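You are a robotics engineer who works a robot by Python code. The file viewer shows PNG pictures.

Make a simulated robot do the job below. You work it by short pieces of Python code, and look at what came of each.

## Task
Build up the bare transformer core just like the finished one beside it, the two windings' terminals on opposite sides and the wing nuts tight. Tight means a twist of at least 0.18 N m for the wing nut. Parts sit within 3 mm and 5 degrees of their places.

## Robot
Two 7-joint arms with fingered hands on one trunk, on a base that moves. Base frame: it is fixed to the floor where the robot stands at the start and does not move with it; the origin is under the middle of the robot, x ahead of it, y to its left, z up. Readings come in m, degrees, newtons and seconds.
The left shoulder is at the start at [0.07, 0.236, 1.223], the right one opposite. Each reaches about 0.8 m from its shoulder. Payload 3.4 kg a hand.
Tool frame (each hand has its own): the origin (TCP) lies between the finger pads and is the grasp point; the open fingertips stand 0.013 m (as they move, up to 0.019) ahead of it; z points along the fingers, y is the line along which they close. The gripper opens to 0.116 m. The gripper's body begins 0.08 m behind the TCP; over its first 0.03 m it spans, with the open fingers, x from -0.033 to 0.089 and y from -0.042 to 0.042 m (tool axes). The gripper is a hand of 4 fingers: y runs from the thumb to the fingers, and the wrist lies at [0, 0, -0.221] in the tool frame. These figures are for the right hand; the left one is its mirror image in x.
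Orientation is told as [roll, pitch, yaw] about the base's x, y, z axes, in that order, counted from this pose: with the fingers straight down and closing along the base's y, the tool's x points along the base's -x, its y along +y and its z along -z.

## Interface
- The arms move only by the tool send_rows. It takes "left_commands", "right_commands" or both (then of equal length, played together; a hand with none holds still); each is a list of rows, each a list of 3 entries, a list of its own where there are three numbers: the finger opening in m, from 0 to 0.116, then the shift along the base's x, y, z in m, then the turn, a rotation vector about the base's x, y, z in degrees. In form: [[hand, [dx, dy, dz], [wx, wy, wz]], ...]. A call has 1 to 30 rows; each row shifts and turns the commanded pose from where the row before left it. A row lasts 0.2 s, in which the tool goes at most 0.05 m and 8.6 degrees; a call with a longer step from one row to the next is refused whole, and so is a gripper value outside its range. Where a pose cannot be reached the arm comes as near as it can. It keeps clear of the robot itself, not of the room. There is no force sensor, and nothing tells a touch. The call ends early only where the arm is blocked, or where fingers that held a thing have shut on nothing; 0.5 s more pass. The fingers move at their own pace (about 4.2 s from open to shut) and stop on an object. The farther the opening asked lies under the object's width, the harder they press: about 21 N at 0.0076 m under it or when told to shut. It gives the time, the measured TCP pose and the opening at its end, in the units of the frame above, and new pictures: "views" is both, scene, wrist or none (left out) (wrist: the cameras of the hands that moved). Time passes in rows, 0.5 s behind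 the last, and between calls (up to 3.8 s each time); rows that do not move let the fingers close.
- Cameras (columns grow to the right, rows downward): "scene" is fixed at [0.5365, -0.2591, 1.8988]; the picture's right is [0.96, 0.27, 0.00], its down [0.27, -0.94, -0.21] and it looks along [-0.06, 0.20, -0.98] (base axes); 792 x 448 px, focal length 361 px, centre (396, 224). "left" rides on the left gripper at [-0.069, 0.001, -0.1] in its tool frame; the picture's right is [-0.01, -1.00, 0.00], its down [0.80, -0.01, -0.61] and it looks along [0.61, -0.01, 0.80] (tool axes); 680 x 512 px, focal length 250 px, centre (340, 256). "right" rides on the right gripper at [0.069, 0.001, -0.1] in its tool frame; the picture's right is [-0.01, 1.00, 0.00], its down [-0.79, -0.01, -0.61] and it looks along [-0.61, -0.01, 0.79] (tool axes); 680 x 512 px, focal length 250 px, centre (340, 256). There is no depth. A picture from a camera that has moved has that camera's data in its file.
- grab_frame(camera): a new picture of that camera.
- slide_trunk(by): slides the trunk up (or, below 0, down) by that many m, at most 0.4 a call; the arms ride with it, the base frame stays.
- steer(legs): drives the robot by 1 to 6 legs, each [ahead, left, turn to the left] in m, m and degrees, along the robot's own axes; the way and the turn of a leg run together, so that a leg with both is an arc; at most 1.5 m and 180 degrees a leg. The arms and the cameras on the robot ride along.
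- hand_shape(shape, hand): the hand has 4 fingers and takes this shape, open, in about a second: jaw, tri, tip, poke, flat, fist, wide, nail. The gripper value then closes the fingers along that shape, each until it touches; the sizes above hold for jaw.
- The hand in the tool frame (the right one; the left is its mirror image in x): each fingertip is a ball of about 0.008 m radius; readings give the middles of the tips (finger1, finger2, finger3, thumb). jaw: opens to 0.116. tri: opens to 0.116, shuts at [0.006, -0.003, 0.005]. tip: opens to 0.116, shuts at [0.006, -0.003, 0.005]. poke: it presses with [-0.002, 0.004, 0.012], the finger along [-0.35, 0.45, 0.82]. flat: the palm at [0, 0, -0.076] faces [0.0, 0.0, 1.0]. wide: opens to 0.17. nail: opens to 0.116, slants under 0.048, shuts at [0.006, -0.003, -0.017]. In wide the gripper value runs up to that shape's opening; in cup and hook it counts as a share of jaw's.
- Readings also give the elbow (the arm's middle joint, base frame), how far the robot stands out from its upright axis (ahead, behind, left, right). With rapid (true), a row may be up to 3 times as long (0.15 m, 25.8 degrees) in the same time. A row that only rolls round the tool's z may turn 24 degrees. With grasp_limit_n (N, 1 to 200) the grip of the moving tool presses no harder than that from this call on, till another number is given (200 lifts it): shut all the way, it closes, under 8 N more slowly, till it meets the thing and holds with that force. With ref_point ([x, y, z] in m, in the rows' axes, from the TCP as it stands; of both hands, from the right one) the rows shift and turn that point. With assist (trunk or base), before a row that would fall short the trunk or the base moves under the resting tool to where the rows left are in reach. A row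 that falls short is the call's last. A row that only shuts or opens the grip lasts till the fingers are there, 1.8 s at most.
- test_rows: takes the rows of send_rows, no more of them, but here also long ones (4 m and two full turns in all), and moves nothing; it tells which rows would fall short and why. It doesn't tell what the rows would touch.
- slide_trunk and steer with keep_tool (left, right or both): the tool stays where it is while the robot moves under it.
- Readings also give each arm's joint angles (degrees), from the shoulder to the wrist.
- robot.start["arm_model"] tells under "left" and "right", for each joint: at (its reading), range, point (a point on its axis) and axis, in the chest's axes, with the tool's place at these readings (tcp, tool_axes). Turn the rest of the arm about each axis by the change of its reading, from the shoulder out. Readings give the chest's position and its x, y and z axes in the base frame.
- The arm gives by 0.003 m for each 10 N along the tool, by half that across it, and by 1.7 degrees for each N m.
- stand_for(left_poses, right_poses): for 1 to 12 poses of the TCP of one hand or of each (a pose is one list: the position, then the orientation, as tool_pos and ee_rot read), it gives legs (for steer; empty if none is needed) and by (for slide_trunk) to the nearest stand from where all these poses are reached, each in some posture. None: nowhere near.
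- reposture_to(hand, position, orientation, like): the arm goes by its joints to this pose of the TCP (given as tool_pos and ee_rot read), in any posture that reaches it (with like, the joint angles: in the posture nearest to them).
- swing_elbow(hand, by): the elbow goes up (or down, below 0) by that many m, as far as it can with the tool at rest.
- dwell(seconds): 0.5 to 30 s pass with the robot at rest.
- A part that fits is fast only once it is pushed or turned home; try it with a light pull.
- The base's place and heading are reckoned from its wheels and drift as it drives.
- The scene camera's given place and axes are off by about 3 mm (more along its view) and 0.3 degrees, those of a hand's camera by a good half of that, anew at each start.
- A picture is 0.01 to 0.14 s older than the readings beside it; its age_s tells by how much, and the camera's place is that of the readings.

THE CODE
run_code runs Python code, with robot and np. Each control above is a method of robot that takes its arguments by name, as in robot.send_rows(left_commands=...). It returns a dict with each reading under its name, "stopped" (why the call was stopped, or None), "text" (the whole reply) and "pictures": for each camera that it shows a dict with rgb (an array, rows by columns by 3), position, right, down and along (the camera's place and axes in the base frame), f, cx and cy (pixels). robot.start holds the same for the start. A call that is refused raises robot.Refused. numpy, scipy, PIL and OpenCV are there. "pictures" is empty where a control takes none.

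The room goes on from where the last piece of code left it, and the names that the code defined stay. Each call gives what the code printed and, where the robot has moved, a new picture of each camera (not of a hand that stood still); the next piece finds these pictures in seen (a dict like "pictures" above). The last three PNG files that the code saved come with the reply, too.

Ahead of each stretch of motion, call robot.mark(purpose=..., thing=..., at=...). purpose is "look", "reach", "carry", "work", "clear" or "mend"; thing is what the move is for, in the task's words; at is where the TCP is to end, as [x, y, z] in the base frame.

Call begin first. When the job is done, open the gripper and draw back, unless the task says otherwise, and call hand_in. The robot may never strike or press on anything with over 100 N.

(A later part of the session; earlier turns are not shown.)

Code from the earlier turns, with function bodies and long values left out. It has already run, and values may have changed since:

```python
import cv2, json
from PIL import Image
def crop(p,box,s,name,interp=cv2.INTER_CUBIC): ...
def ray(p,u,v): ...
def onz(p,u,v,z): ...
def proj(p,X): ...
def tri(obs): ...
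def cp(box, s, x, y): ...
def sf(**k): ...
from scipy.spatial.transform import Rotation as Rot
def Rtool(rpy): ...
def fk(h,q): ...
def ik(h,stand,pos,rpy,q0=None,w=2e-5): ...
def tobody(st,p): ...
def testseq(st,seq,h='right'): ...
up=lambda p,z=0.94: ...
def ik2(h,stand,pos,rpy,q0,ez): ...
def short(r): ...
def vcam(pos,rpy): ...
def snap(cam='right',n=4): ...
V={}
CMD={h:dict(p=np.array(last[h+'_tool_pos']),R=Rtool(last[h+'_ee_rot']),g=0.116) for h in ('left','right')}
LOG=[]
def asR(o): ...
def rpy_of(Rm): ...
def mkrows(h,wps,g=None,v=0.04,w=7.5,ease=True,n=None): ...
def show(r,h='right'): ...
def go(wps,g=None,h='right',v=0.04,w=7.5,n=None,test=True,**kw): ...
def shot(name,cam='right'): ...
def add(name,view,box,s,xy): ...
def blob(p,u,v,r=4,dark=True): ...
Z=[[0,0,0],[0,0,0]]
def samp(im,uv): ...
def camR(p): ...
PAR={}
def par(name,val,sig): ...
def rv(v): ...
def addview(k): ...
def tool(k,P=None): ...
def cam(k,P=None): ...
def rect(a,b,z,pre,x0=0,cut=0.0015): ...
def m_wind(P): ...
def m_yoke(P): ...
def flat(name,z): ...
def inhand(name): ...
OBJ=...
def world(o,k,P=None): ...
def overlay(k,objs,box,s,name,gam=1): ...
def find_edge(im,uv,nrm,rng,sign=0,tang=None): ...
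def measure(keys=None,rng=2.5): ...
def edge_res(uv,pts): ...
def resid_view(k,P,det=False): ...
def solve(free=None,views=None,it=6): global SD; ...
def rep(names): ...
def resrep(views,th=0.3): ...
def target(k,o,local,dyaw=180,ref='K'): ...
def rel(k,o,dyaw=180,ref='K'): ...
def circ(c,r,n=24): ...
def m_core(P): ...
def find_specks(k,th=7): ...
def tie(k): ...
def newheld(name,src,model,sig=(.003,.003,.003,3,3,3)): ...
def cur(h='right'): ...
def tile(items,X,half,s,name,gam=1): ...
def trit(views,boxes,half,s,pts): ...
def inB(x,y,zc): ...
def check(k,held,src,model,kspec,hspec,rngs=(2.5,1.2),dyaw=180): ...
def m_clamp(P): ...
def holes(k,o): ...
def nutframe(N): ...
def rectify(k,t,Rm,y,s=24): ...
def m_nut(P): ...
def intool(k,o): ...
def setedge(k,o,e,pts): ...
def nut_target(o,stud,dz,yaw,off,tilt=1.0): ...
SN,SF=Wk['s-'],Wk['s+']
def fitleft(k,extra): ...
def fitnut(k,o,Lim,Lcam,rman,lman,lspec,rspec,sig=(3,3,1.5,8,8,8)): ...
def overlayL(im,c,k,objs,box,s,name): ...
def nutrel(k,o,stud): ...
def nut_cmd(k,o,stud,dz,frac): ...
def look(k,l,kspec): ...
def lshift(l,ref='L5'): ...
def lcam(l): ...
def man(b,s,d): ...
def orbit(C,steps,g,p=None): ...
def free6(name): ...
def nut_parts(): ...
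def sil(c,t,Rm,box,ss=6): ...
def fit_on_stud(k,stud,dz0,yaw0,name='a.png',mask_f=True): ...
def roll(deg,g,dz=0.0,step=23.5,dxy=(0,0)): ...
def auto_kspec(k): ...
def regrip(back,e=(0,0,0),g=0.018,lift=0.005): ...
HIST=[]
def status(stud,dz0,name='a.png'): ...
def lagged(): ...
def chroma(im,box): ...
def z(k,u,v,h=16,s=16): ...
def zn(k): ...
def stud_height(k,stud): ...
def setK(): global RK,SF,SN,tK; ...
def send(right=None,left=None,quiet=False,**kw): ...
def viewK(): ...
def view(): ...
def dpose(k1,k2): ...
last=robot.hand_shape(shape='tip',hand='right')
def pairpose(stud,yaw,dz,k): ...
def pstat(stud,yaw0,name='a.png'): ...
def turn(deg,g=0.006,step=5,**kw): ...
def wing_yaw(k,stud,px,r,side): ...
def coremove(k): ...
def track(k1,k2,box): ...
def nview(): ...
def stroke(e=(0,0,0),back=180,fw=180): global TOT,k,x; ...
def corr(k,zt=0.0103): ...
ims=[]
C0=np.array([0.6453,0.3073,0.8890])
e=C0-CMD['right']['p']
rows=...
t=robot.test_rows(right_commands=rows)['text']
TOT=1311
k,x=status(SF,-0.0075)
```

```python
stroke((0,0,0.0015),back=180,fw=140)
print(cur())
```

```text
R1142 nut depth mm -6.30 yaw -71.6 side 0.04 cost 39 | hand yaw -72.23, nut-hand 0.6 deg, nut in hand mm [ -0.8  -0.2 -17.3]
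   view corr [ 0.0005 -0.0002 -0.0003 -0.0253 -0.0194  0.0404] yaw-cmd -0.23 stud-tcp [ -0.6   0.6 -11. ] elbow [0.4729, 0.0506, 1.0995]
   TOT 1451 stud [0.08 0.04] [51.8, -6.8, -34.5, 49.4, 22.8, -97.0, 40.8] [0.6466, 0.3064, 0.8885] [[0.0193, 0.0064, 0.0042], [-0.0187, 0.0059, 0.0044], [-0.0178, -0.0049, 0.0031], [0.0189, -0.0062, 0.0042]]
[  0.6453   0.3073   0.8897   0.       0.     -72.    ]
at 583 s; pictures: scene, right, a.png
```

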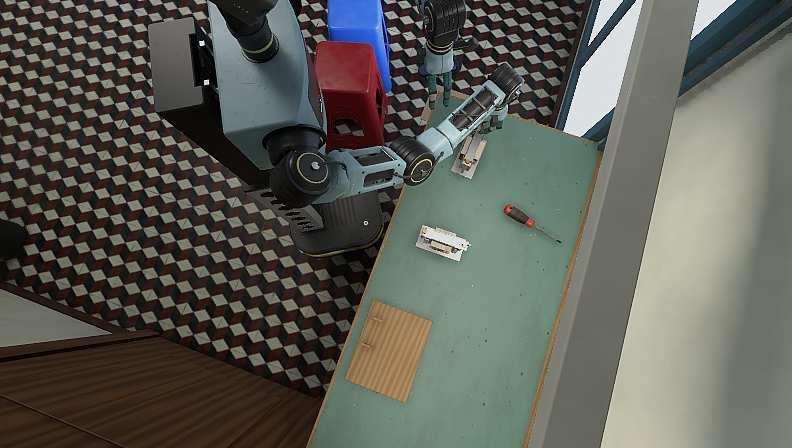

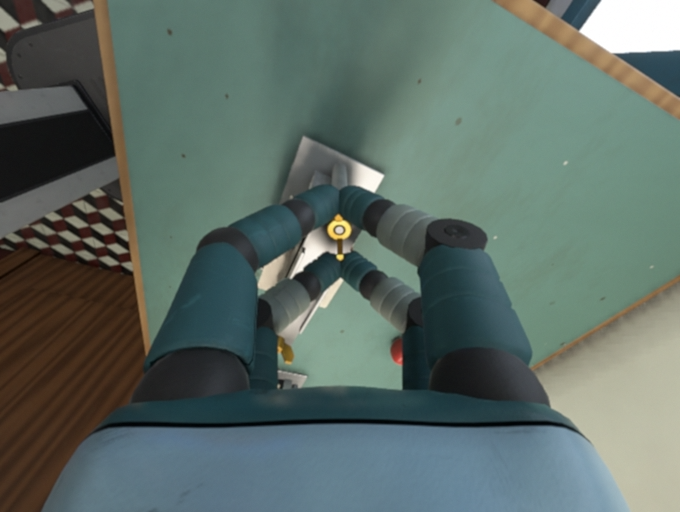

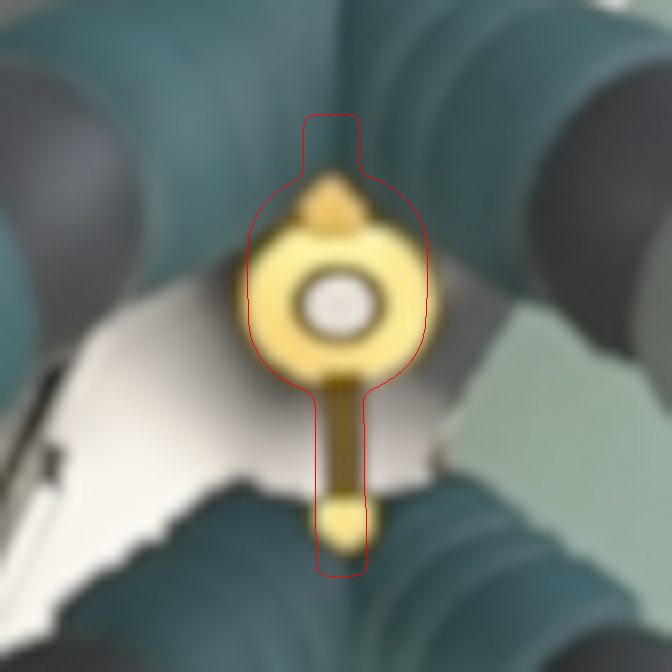

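```python
for i in range(3):
    rows=roll(-22,0.0,0.0,step=11)
    t=robot.test_rows(right_commands=rows)['text'];assert t.startswith('every'),t
    send(right=rows,quiet=True);TOT+=22
    k,x=status(SF,-0.008);print(TOT,np.round(stud_h(k,SF)[:2],2),last['right_fingertips'])
    if abs((x[1]-HIST[-1][2]+90)%180-90)>3.5: break
```

```text
R1143 nut depth mm -6.30 yaw -94.1 side 0.56 cost 76 | hand yaw -94.09, nut-hand 0.0 deg, nut in hand mm [ -0.8   0.3 -17.2]
   view corr [-0.0004 -0.0003 -0.0002 -0.0211  0.0791  0.0206] yaw-cmd -0.09 stud-tcp [ -0.3   0.9 -10.9] elbow [0.4742, 0.054, 1.099]
1473 [0.1  0.04] [[0.0193, 0.0064, 0.0042], [-0.0187, 0.0059, 0.0044], [-0.0178, -0.0049, 0.0031], [0.0189, -0.0062, 0.0042]]
R1144 nut depth mm -8.01 yaw -113.1 side 0.33 cost 27 | hand yaw -116.02, nut-hand 2.9 deg, nut in hand mm [ -0.7  -0.1 -19. ]
   view corr [-0.0001  0.0001 -0.0003 -0.0183  0.0534  0.001 ] yaw-cmd -0.02 stud-tcp [ -0.1   0.9 -11. ] elbow [0.465, 0.0593, 1.0905]
1495 [0.15 0.07] [[0.0191, 0.0052, 0.0048], [-0.0187, 0.0059, 0.0044], [-0.0178, -0.0049, 0.0031], [0.0189, -0.0062, 0.0042]]
R1145 nut depth mm -8.93 yaw -132.1 side 0.77 cost 22 | hand yaw -138.17, nut-hand 6.1 deg, nut in hand mm [ -0.7  -0.5 -20.6]
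   view corr [-0.0003 -0.     -0.0002 -0.0028  0.0547  0.0054] yaw-cmd -0.17 stud-tcp [ -0.4   1.4 -11.7] elbow [0.4592, 0.0636, 1.093]
1517 [-4.75  0.14] [[0.0189, 0.0035, 0.0034], [-0.0189, 0.0072, 0.0038], [-0.0188, -0.0026, 0.0039], [0.0199, -0.0063, 0.0036]]
at 586 s; pictures: scene, right, a.png
```

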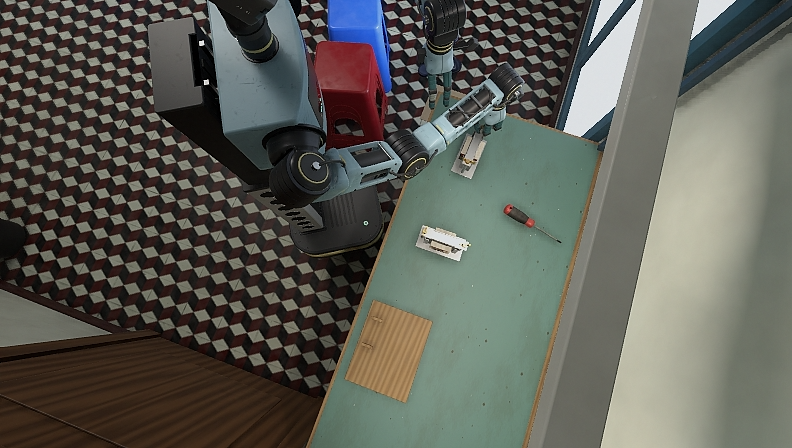

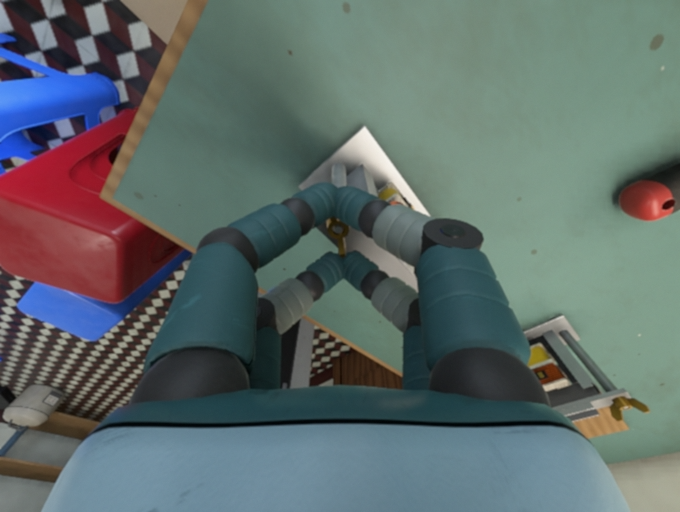

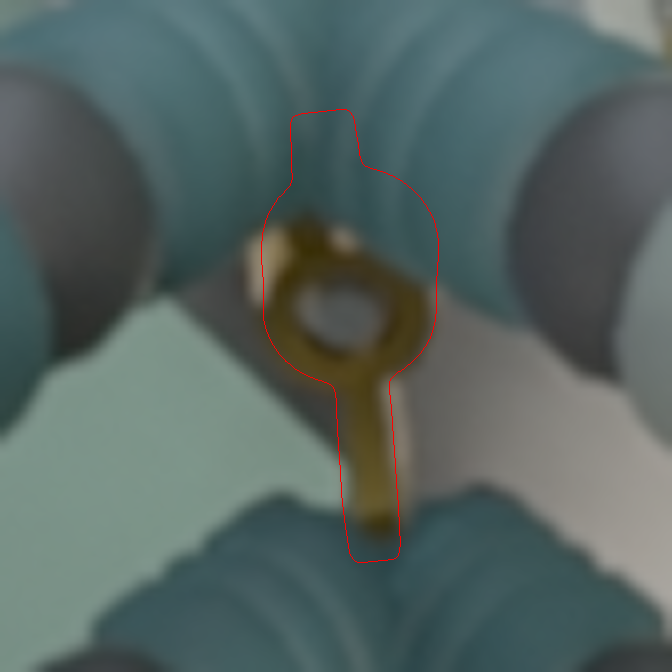

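```python
print([kk for kk in PAR if not kk.startswith(('v','sp'))])
for kk in PAR:
    if not kk.startswith(('v','sp')): print(kk,PAR[kk])
print(list(OBJ))
print(last['right_joint angles'],last["right joints allow a turn about the tool's z of"])
for kk in ['R1113','R1114','R1115','R1116','R1117','R1118','R1119','R1120']:
    print(kk,V[kk]['cmd']['g'],(V[kk]['tips']*1000).round(1).tolist(),((tool(kk)[0]-V[kk]['cmd']['p'])*1000).round(1))
print(((tool(k)[0]-V[k]['cmd']['p'])*1000).round(1))
```

```text
['ext', 'intr', 'zb', 'zc', 'zk', 'zt', 'dW', 'dY', 'dC', 'dK', 'A', 'B', 'Y', 'C', 'K', 'Ah', 'dS', 'Ah9', 'Ah10', 'Ah11', 'Bh', 'Bh17', 'Bh18', 'Bh19', 'Yh', 'Yh22', 'Yh23', 'Yh24', 'dH', 'Ch', 'Ch28', 'Ch29', 'Ch30', 'dN', 'N1', 'N2', 'Nh', 'dummy', 'M1']
ext [-0.0001 -0.0004  0.0001 -0.2042  0.0313  0.0465]
intr [ 0.0062 -0.1266  0.1567]
zb [0.7882]
zc [0.801]
zk [0.7832]
zt [0.7793]
dW [0.0314 0.0292 0.0162 0.0144 0.0224 0.001 ]
dY [0.048  0.0141 0.0146]
dC [0.0703 0.0132 0.0601]
dK [0.016  0.014  0.0649 0.0322 0.049  0.0146 0.0717 0.0358 0.06   0.0939
 0.0811]
A [  0.5702  -0.364  -22.5893]
B [ 0.5572 -0.4763 -2.6235]
Y [ 0.626  -0.4379 86.551 ]
C [ 0.493  -0.3727 86.1738]
K [ 0.6389  0.2471 83.0284]
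Ah [ 0.0007  0.0005 -0.0147  0.0246 -0.1762 -0.8924]
dS [0.0021 0.0056]
Ah9 [ 0.0011  0.0005 -0.0151  0.0097 -0.2424 -0.8833]
Ah10 [ 0.0006  0.0005 -0.0146 -0.0554 -0.0631 -1.1056]
Ah11 [ 0.0006  0.0001 -0.0134  0.0766 -0.5305 -0.9808]
Bh [-0.      0.0011 -0.0159 -0.2057  0.0826  0.692 ]
Bh17 [ 0.      0.0011 -0.0161 -0.222   0.2775  0.6896]
Bh18 [-0.      0.0011 -0.0157 -0.5318  0.0645  0.8651]
Bh19 [-0.0002  0.0008 -0.0143 -0.5084 -0.1161  0.8145]
Yh [ 0.0005 -0.0001 -0.0157  0.1951 -0.384   0.1261]
Yh22 [ 0.0006 -0.0002 -0.0154 -0.6271 -0.166  -0.0799]
Yh23 [ 0.0007 -0.0001 -0.0155  0.2369 -0.8704 -0.1328]
Yh24 [ 0.0008 -0.0001 -0.0157  0.02   -0.9149 -0.0649]
dH [0.0033]
Ch [ 0.0002  0.     -0.0064 -0.0565  0.2558 -0.4364]
Ch28 [ 0.0001 -0.     -0.0059  0.1017  0.602  -0.526 ]
Ch29 [ 0.0004 -0.0001 -0.0062  0.1261  0.4257 -0.54  ]
Ch30 [ 0.0006  0.0001 -0.006   0.0158  0.1353 -0.4923]
dN [0.006  0.003  0.0079 0.0159 0.0098 0.0148 0.0017]
N1 [  0.5312  -0.4245 -28.9931]
N2 [ 0.6039 -0.4174 20.2722]
Nh [-0.007   0.0013 -0.0146  1.2078  0.023  -0.3812]
dummy [0.]
M1 [ 0.631   0.1854  0.8735  0.      0.     44.    ]
['A', 'B', 'Y', 'C', 'K', 'Ah', 'Ah9', 'Ah10', 'Ah11', 'Bh', 'Bh17', 'Bh18', 'Bh19', 'Yh', 'Yh22', 'Yh23', 'Yh24', 'Ch', 'Ch28', 'Ch29', 'Ch30', 'N1', 'N2', 'Nh', 'M1']
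[49.1, -11.8, -23.0, 49.4, 10.0, -98.6, 101.6] [70.0, -290.0]
R1113 0.014 [[19.0, 14.4, 5.2], [-18.2, 15.1, 3.9], [-19.1, -15.1, 5.6], [18.6, -14.7, 4.8]] [ 0.8 -0.6 -0.4]
R1114 0.014 [[19.0, 14.4, 5.2], [-19.0, 14.4, 5.1], [-19.1, -15.1, 5.6], [18.6, -14.7, 4.8]] [ 1.2 -0.6  0. ]
R1115 0.006 [[18.7, 11.8, 3.6], [-19.1, 7.3, 3.0], [-18.4, -7.2, 3.4], [17.9, -11.0, 3.2]] [ 0.6 -1.1  0.7]
R1116 0.006 [[19.3, 11.3, 2.7], [-19.4, 5.6, 2.5], [-18.9, -6.3, 1.6], [17.0, -10.7, 4.8]] [ 0.6 -0.7  0.7]
R1117 0.006 [[19.1, 11.3, 3.2], [-19.4, 5.6, 2.5], [-18.9, -6.3, 1.6], [17.0, -10.7, 4.8]] [ 0.6 -0.6  0.8]
R1118 0.006 [[19.1, 11.3, 3.2], [-19.4, 5.6, 2.5], [-18.9, -6.3, 1.6], [17.0, -10.7, 4.8]] [ 0.7 -0.5  0.9]
R1119 0.006 [[19.5, 11.1, 3.4], [-19.4, 5.6, 2.5], [-18.9, -6.3, 1.6], [17.0, -10.7, 4.8]] [ 0.5 -0.4  1. ]
R1120 0.03 [[19.1, 23.9, 5.7], [-19.3, 21.5, 4.3], [-18.2, -22.8, 5.4], [18.2, -23.0, 4.4]] [ 0.3 -1.4 -0.4]
[ 1.3 -2.  -1. ]
at 586 s; pictures: none, as the robot has not moved
```

```python
def pairpose2(stud,yaw,dz,k,pitch=-8):
    off=tool(k)[0]-V[k]['cmd']['p'];R=rv([0,0,yaw])@rv([0,pitch,0])
    return np.r_[stud+[0,0,dz-0.005]+rv([0,0,yaw])@[0.0004,0,0]-R@[-0.0188,0,-0.005]-off,0,pitch,yaw]
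robot.mark(purpose='work',thing='second wing nut',at=pairpose2(SF,20,0.0053,k)[:3].round(4).tolist())
rows=[[0.018]+Z,[0.018,[0,0,0.008],[0,0,5]],[0.018,[0,0,0.008],[0,0,8]]]+roll(125,0.014,step=21)
t=robot.test_rows(right_commands=rows)['text'];assert t.startswith('every'),t
send(right=rows,quiet=True)
k=view();x=fit_on_stud(k,SF,-0.0082,48);print(cur(),((tool(k)[0]-V[k]['cmd']['p'])*1000).round(1));coremove(k)
print(stud_h(k,SF))
print(np.allclose(Rtool([0,-8,20]),rv([0,0,20])@rv([0,-8,0])@Rtool([0,0,0])))
overlay(k,['K'],(140,60,540,360),3,'c.png')
```

```text
R1146 nut depth mm -9.00 yaw 53.2 side -0.42 cost 59 | hand yaw -0.13, nut-hand 53.4 deg, nut in hand mm [ -0.   -0.8 -34.9]
[0.6453 0.3073 0.9057 0.     0.     0.    ] [ 0.9 -0.1 -2.7]
   core moved mm,deg [-0.45  0.21 -0.43] 4
(np.float64(-0.6560572092062658), np.float64(0.06586618961641139), array([0.2389, 0.5874]))
True
at 590 s; pictures: scene, right, a.png, c.png
```

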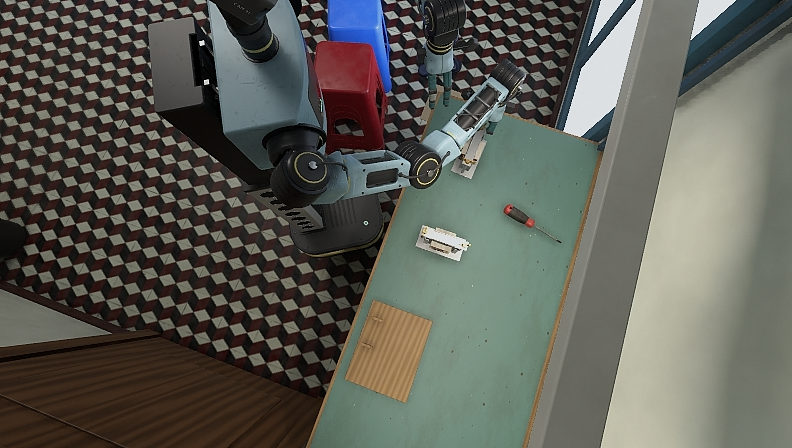

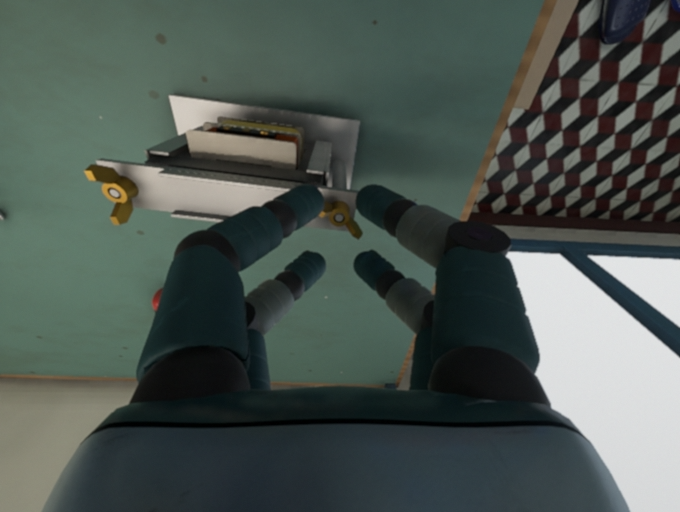

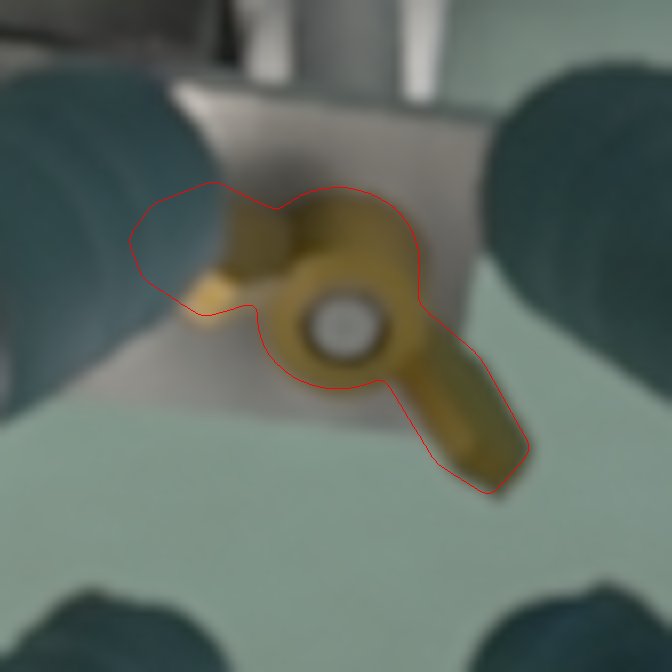

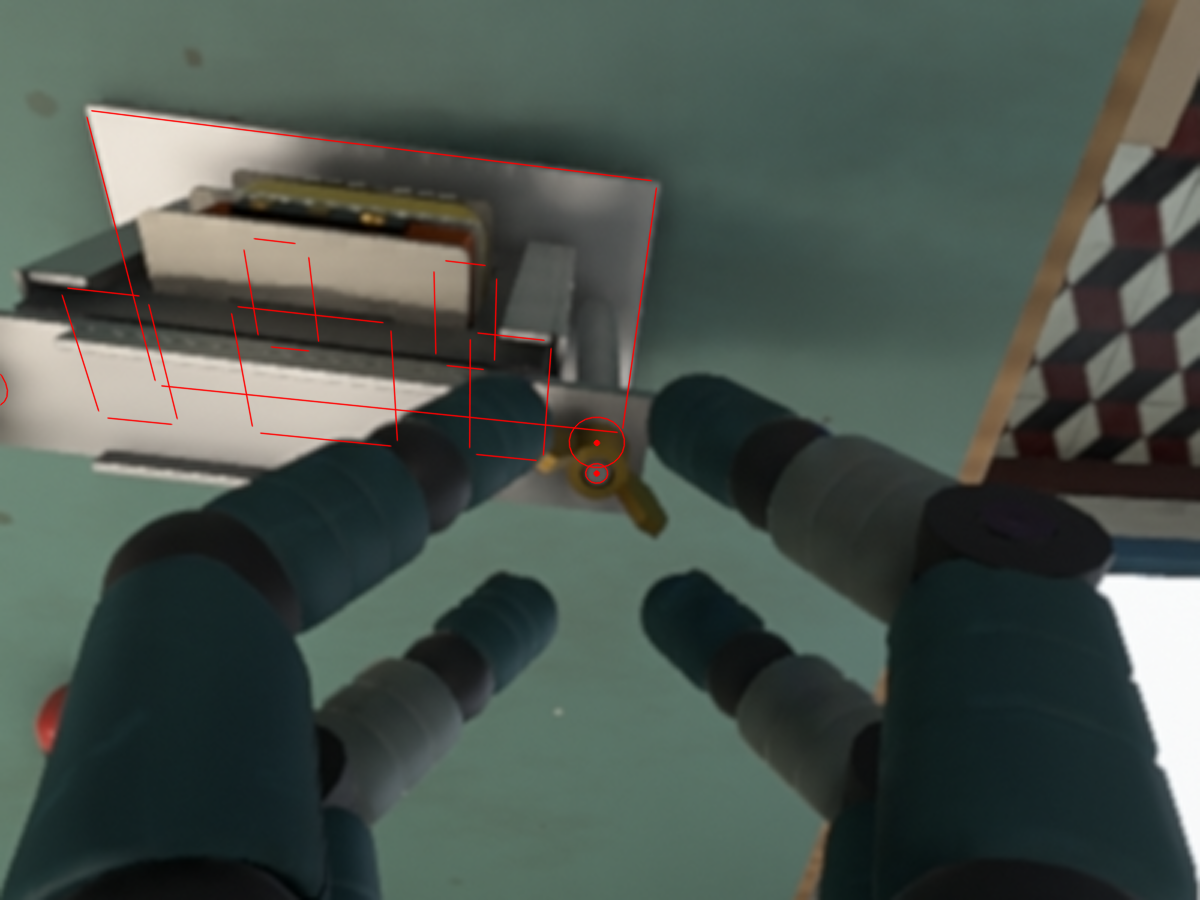

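```python
r=go([pairpose2(SF,23,0.022,k),pairpose2(SF,23,0.0053,k)],v=0.008,w=6,quiet=True)
k,x=pstat(SF,52)
t,Rt=tool(k);mid=(t+V[k]['tips'][[0,3]]@Rt.T).mean(0);print('pair mid - stud',((mid-SF)*1000).round(1),rpy_of(Rt),last['right_joint angles']);print((t+V[k]['tips']@Rt.T).round(4))
```

```text
R1147 nut depth mm -9.80 yaw 53.6 side -0.09 cost 96 | hand yaw 22.72, nut-hand 30.9 deg, nut in hand mm [-20.    0.1 -15.3]
   yaw-cmd -0.28 tips in nut frame [[7.8, 13.5, 9.1], [-8.1, -12.1, 9.6]] tips [[18.9, 15.8, 5.3], [19.3, -14.4, 4.8999999999999995]] pos err [ 0.4 -0.6 -2.5]
pair mid - stud [-0.7  0.3  0.4] [-0.2924 -7.9094 22.7191] [54.4, 0.6, -50.7, 54.7, 33.7, -89.0, -46.1]
[[0.6399 0.321  0.8772]
 [0.6754 0.3349 0.8834]
 [0.6872 0.3071 0.8829]
 [0.6511 0.2929 0.8777]]
at 592 s; pictures: scene, right, a.png
```

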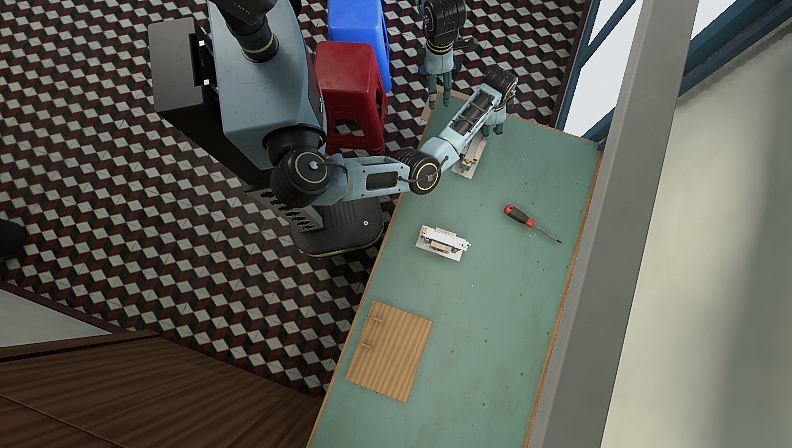

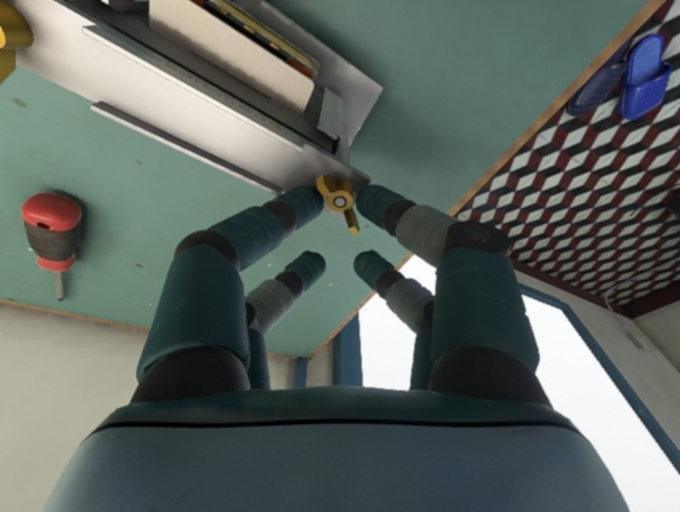

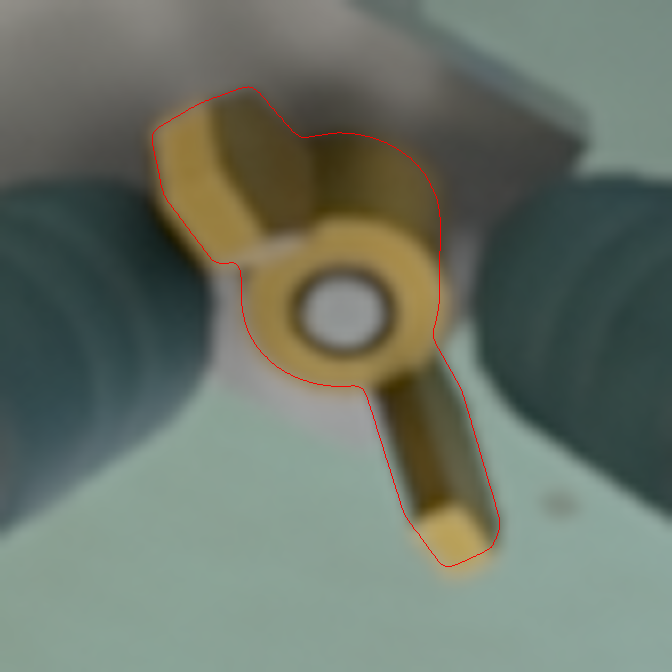

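```python
CN=CMD['right']['p']+(SF-tool(k)[0]);kfree=k
robot.mark(purpose='work',thing='second wing nut',at=pairpose2(SF,-32,0.0053,k)[:3].round(4).tolist())
turn(-35,step=7,grasp_limit_n=200)
k,x=pstat(SF,48);coremove(k)
turn(-9)
k,x=pstat(SF,x[1]-6);coremove(k)
```

```text
R1148 nut depth mm -7.94 yaw 36.8 side -0.13 cost 6 | hand yaw -11.93, nut-hand 48.8 deg, nut in hand mm [-19.1  -0.4 -15.4]
   yaw-cmd 0.07 tips in nut frame [[3.3, 4.5, 15.6], [-7.0, -7.3, 14.3]] tips [[18.3, 5.2, 0.9], [16.5, -10.3, 2.4]] pos err [-0.3  0.1 -0.7]
   core moved mm,deg [-0.33 -0.08 -0.46] 4
R1149 nut depth mm -7.30 yaw 31.7 side 0.36 cost 13 | hand yaw -20.63, nut-hand 52.4 deg, nut in hand mm [-18.8  -0.2 -15.3]
   yaw-cmd 0.37 tips in nut frame [[3.7, 4.7, 16.1], [-7.3, -7.3, 14.1]] tips [[18.3, 5.2, 0.9], [15.8, -10.8, 3.2]] pos err [-0.3  0.7 -0.2]
   core moved mm,deg [-0.28  0.09 -0.47] 4
at 594 s; pictures: scene, right, a.png
```

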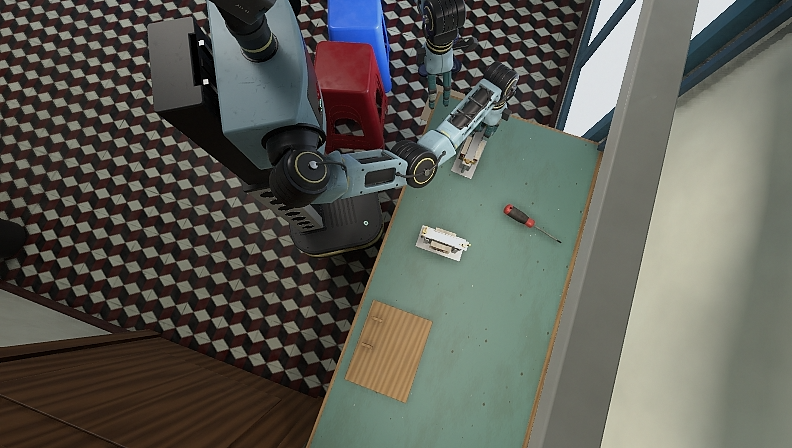

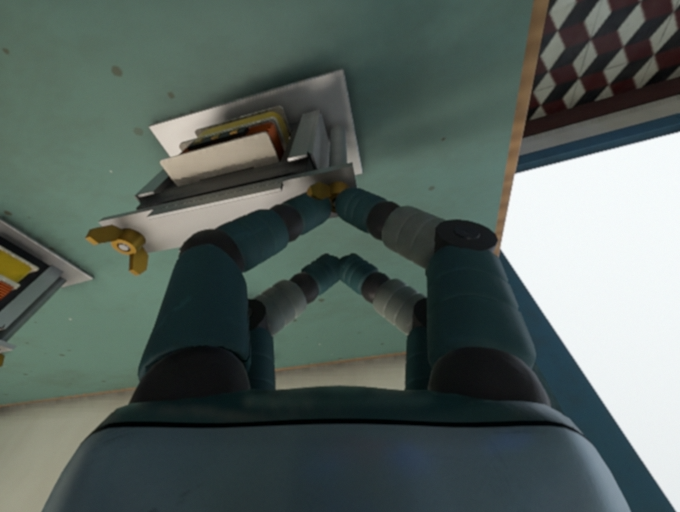

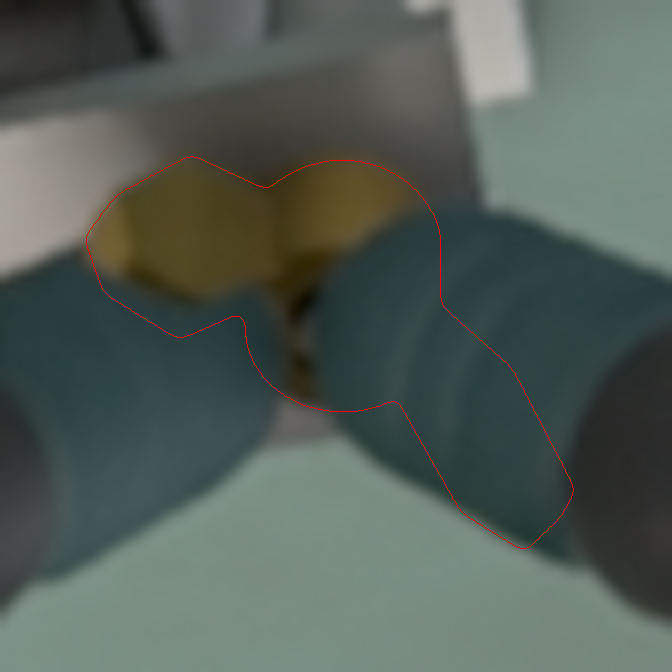

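```python
turn(-4)
k0,x=pstat(SF,x[1]-2,'b.png');coremove(k0)
robot.mark(purpose='clear',thing='second wing nut',at=tool(k0)[0].round(4).tolist())
send(right=[[0.030]+Z],quiet=True)
k,x=pstat(SF,x[1]-2);coremove(k)
d=dpose(k0,k)
print(stud_h(k,SF))
x1=fit_on_stud(k,SN,-0.008,-4,'c.png')
```

```text
R1150 nut depth mm -7.65 yaw 31.9 side 0.73 cost 19 | hand yaw -24.66, nut-hand 56.6 deg, nut in hand mm [-18.6  -0.2 -15.9]
   yaw-cmd 0.34 tips in nut frame [[4.3, 4.7, 16.3], [-6.9, -6.8, 13.1]] tips [[18.3, 5.2, 0.9], [15.299999999999999, -10.5, 4.6]] pos err [-0.2  1.1 -0.1]
   core moved mm,deg [-0.13  0.02 -0.5 ] 4
R1151 nut depth mm -7.90 yaw 30.5 side -0.76 cost 56 | hand yaw -25.38, nut-hand 55.9 deg, nut in hand mm [-20.3  -1.8 -13.3]
   yaw-cmd -0.38 tips in nut frame [[20.9, 13.2, 9.4], [-16.3, -11.1, 10.3]] tips [[18.4, 23.599999999999998, 5.1000000000000005], [19.0, -20.8, 4.2]] pos err [ 1.5  0.3 -2.6]
   core moved mm,deg [-0.33  0.01 -0.51] 4
R1150 -> R1151 shift mm, turn deg [-12.23   6.38  85.38  15.47   0.16   8.69] +- [1.9  1.31 0.27 0.42 0.54 0.09] n 5
(np.float64(-0.29343098079155117), np.float64(0.08488953296620076), array([-0.6325,  1.3613]))
R1151 nut depth mm -9.25 yaw -3.8 side -2.25 cost 44 | hand yaw -25.38, nut-hand 21.6 deg, nut in hand mm [  17.  -117.2  -20.2]
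at 596 s; pictures: scene, right, b.png, a.png, c.png
```

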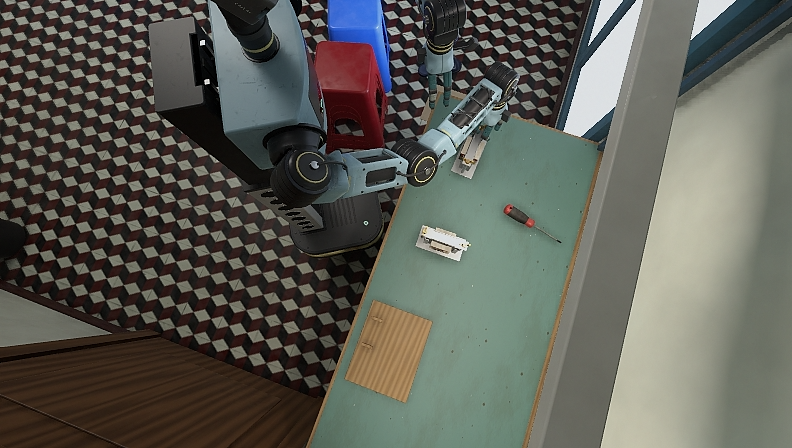

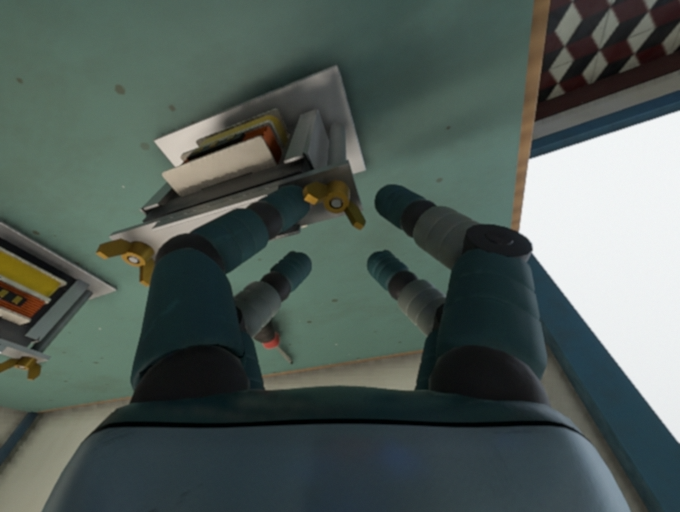

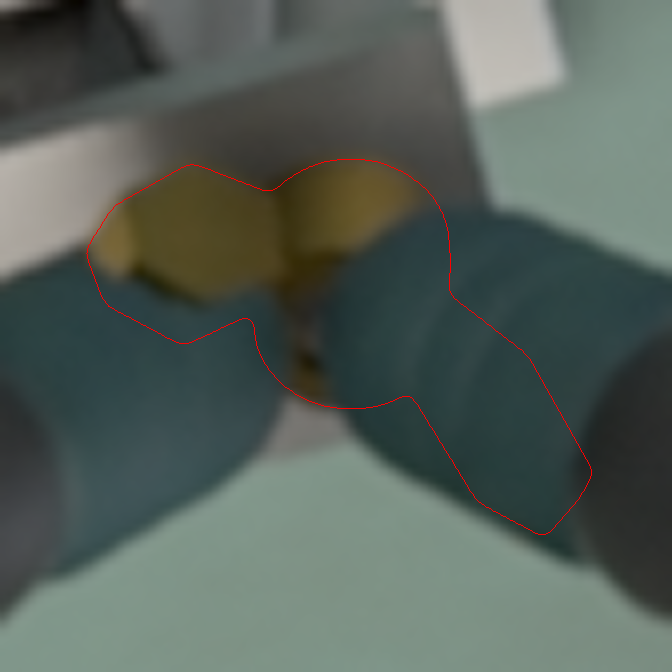

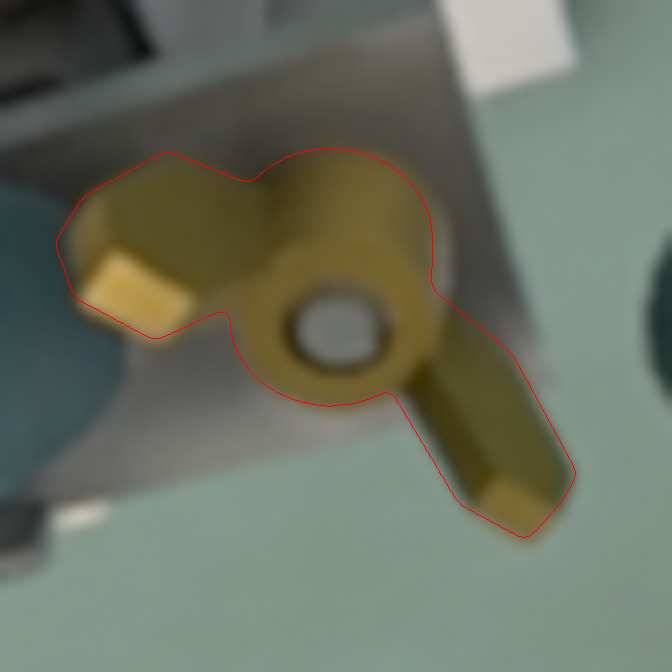

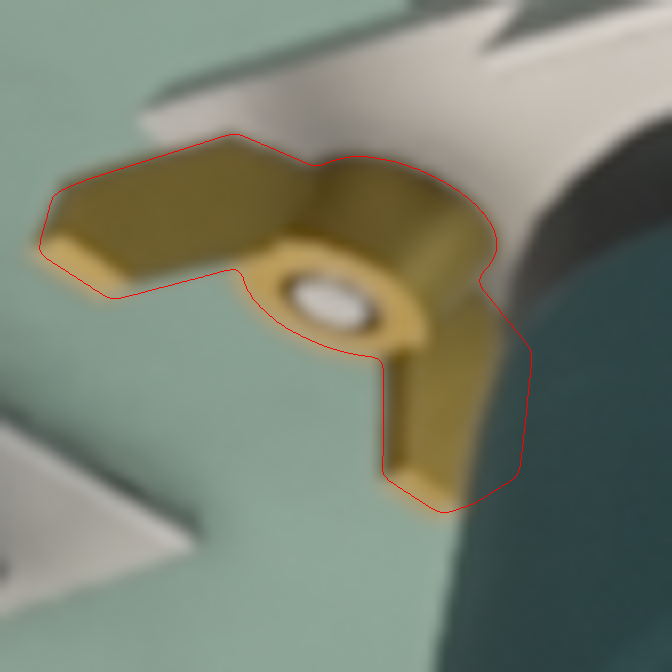

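```python
for l,c in LOG[-5:]: print(l['clock'],l['right_ee_rot'],rpy_of(c['right']['R']).round(2),l['right_tool_pos'],l['right_joint angles'])
for kk in (k0,k): print(kk,rpy_of(V[kk]['T'][1]).round(2),rpy_of(tool(kk)[1]).round(2),tool(kk)[0])
print('rotvec loaded->free',Rot.from_matrix(tool(k)[1]@tool(k0)[1].T).as_rotvec(degrees=True),Rot.from_matrix(V[k]['T'][1]@V[k0]['T'][1].T).as_rotvec(degrees=True))
print('nut 1:',Rot.from_matrix(tool('R1120')[1]@tool('R1119')[1].T).as_rotvec(degrees=True),(tool('R1120')[0]-tool('R1119')[0])*1000)
c=cur();wps=[np.r_[c[:2],c[2]+0.035,c[3:]],np.r_[c[0]-0.01,c[1]-0.04,c[2]+0.10,0,-10,-20],[0.55,0.05,1.04,0,-18,0]]
rows=mkrows('right',wps,0.116,0.035,7.5)
print(len(rows),robot.test_rows(right_commands=rows)['text'])
for r_ in rows: print(np.round(r_[1],4),np.round(r_[2],1))
crop(V[k],(0,40,420,400),3,'a.png')
```

```text
591.8 [-0.3, -7.9, 22.6] [-0. -8. 23.] [0.662, 0.3135, 0.8848] [54.4, 0.6, -50.7, 54.7, 33.7, -89.0, -46.1]
593.4 [0.1, -7.7, -11.9] [ -0.  -8. -12.] [0.6618, 0.3038, 0.8871] [53.7, -2.7, -46.1, 51.9, 26.8, -93.2, -14.0]
594.4 [0.0, -7.5, -20.6] [  0.  -8. -21.] [0.6618, 0.3009, 0.8879] [53.7, -3.6, -44.7, 50.9, 25.3, -94.4, -6.0]
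595.1 [-0.2, -7.4, -24.6] [  0.  -8. -25.] [0.6617, 0.3, 0.8885] [53.8, -4.2, -44.0, 50.0, 24.7, -94.9, -2.5]
596.3 [-0.2, -7.9, -25.4] [  0.  -8. -25.] [0.662, 0.2999, 0.8855] [53.8, -4.3, -44.2, 49.6, 24.2, -94.7, -1.8]
R1150 [ -0.18  -7.38 -24.64] [ -0.16  -7.35 -24.66] [0.6616 0.3007 0.8876]
R1151 [ -0.25  -7.85 -25.39] [ -0.19  -7.85 -25.38] [0.6632 0.2998 0.885 ]
rotvec loaded->free [-0.2428 -0.439  -0.7299] [-0.2659 -0.4037 -0.7666]
nut 1: [-0.0423  0.0685 -0.5947] [-0.1926 -0.9307 -1.3403]
12 every row is in reach
right fingertips at the last pose, as now bent (base frame): [[0.534, 0.073, 1.027], [0.57, 0.072, 1.038], [0.57, 0.026, 1.038], [0.534, 0.028, 1.028]]
[0.     0.     0.0165] [0. 0. 0.]
[-0.0004 -0.0018  0.0309] [-0.  -0.1  0.2]
[-0.0038 -0.0162  0.031 ] [-0.3 -0.8  2.1]
[-0.0057 -0.0218  0.0215] [-0.4 -1.   2.7]
[-0.0069 -0.0209  0.0118] [-0.3 -0.9  2.3]
[-0.0091 -0.023   0.0107] [-0.3 -0.9  2.4]
[-0.0112 -0.0251  0.0093] [-0.2 -1.   2.5]
[-0.0132 -0.0273  0.0078] [-0.2 -1.   2.6]
[-0.0152 -0.0295  0.0061] [-0.2 -1.1  2.7]
[-0.0171 -0.0318  0.0043] [-0.1 -1.1  2.9]
[-0.0189 -0.0342  0.0022] [-0.1 -1.2  3. ]
[-0.0101 -0.018   0.0003] [-0.  -0.6  1.5]
at 596 s; pictures: scene, a.png
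```

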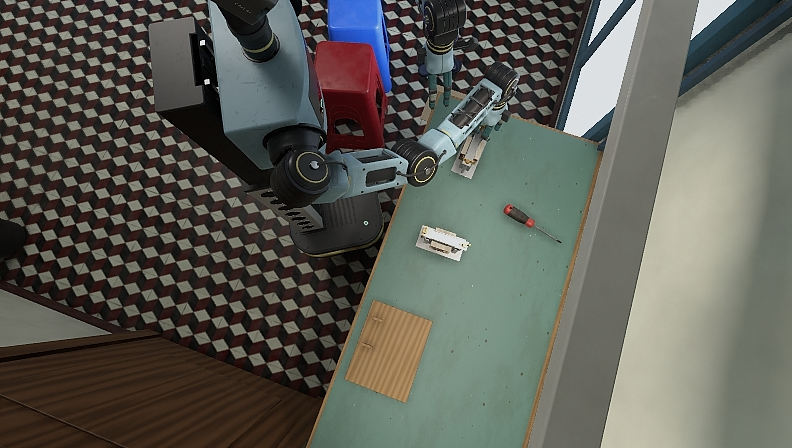

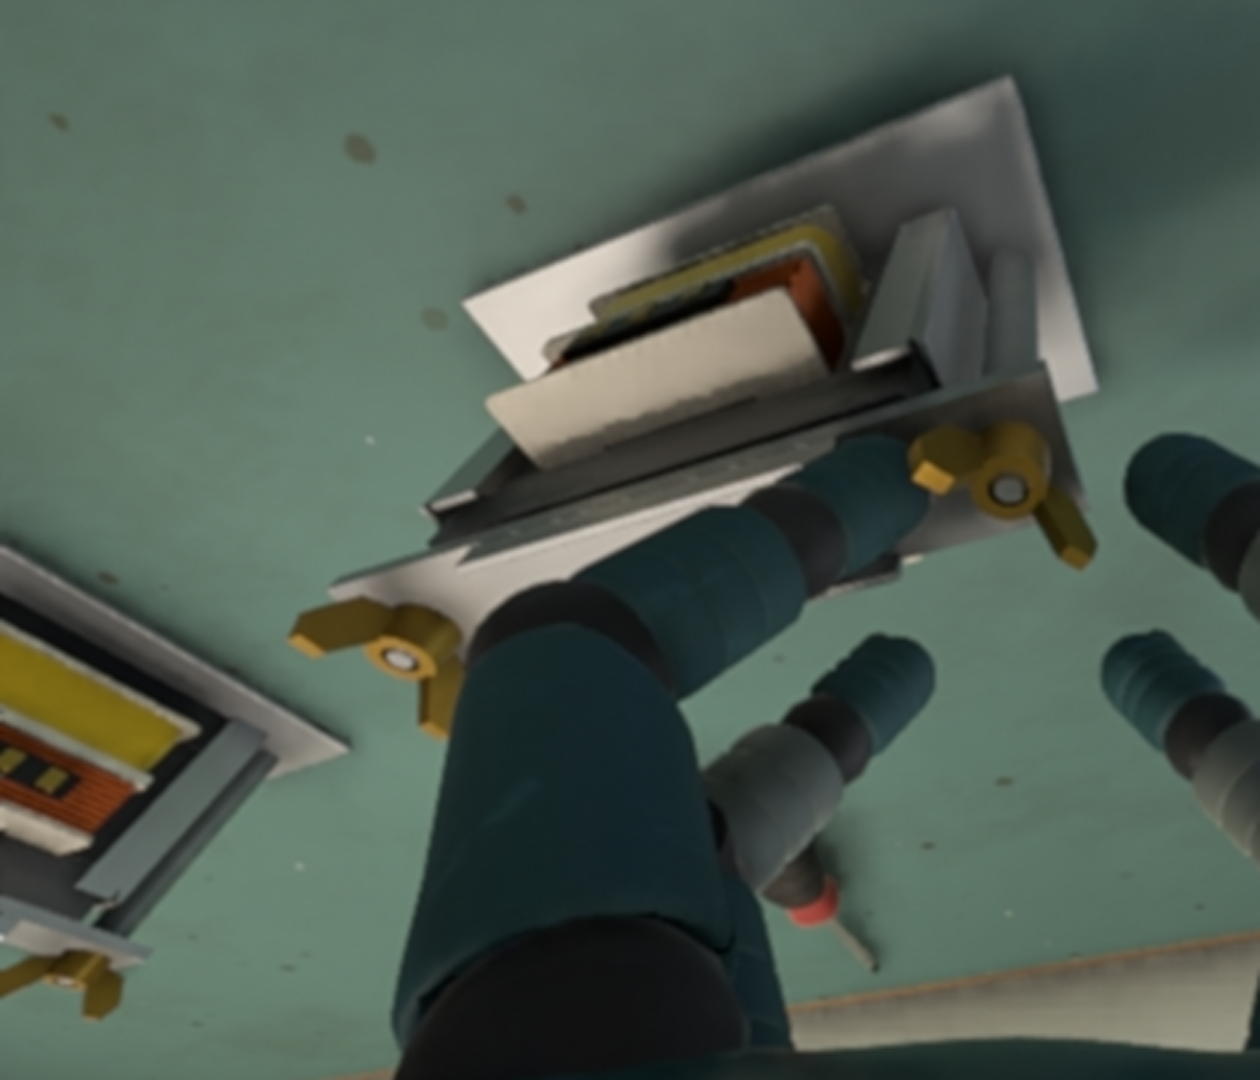

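```python
robot.mark(purpose='clear',thing='transformer',at=[0.55,0.05,1.04])
rows[0][0]=0.030
r=send(right=rows)
pr=snap('right');ps=snap('scene');pl=snap('left')
crop(pr,(0,0,680,400),2,'a.png');crop(ps,(330,90,610,420),4,'b.png');crop(pl,(0,0,680,400),2,'c.png')
```

```text
t 599.3 stopped None pos [0.5513, 0.0484, 1.0368] rot [-0.2, -17.4, -0.3] open 0.1152 err mm [ 1.3 -1.6 -3.2]
   q [62.5, 65.5, -62.3, 143.9, 67.6, -104.0, 9.8] tips [[0.0187, 0.0665, 0.0052], [-0.0183, 0.0663, 0.0049], [-0.019, -0.0656, 0.0053], [0.0187, -0.0658, 0.0038]] chest z 1.2477
at 599 s; pictures: scene, right, a.png, b.png, c.png
```

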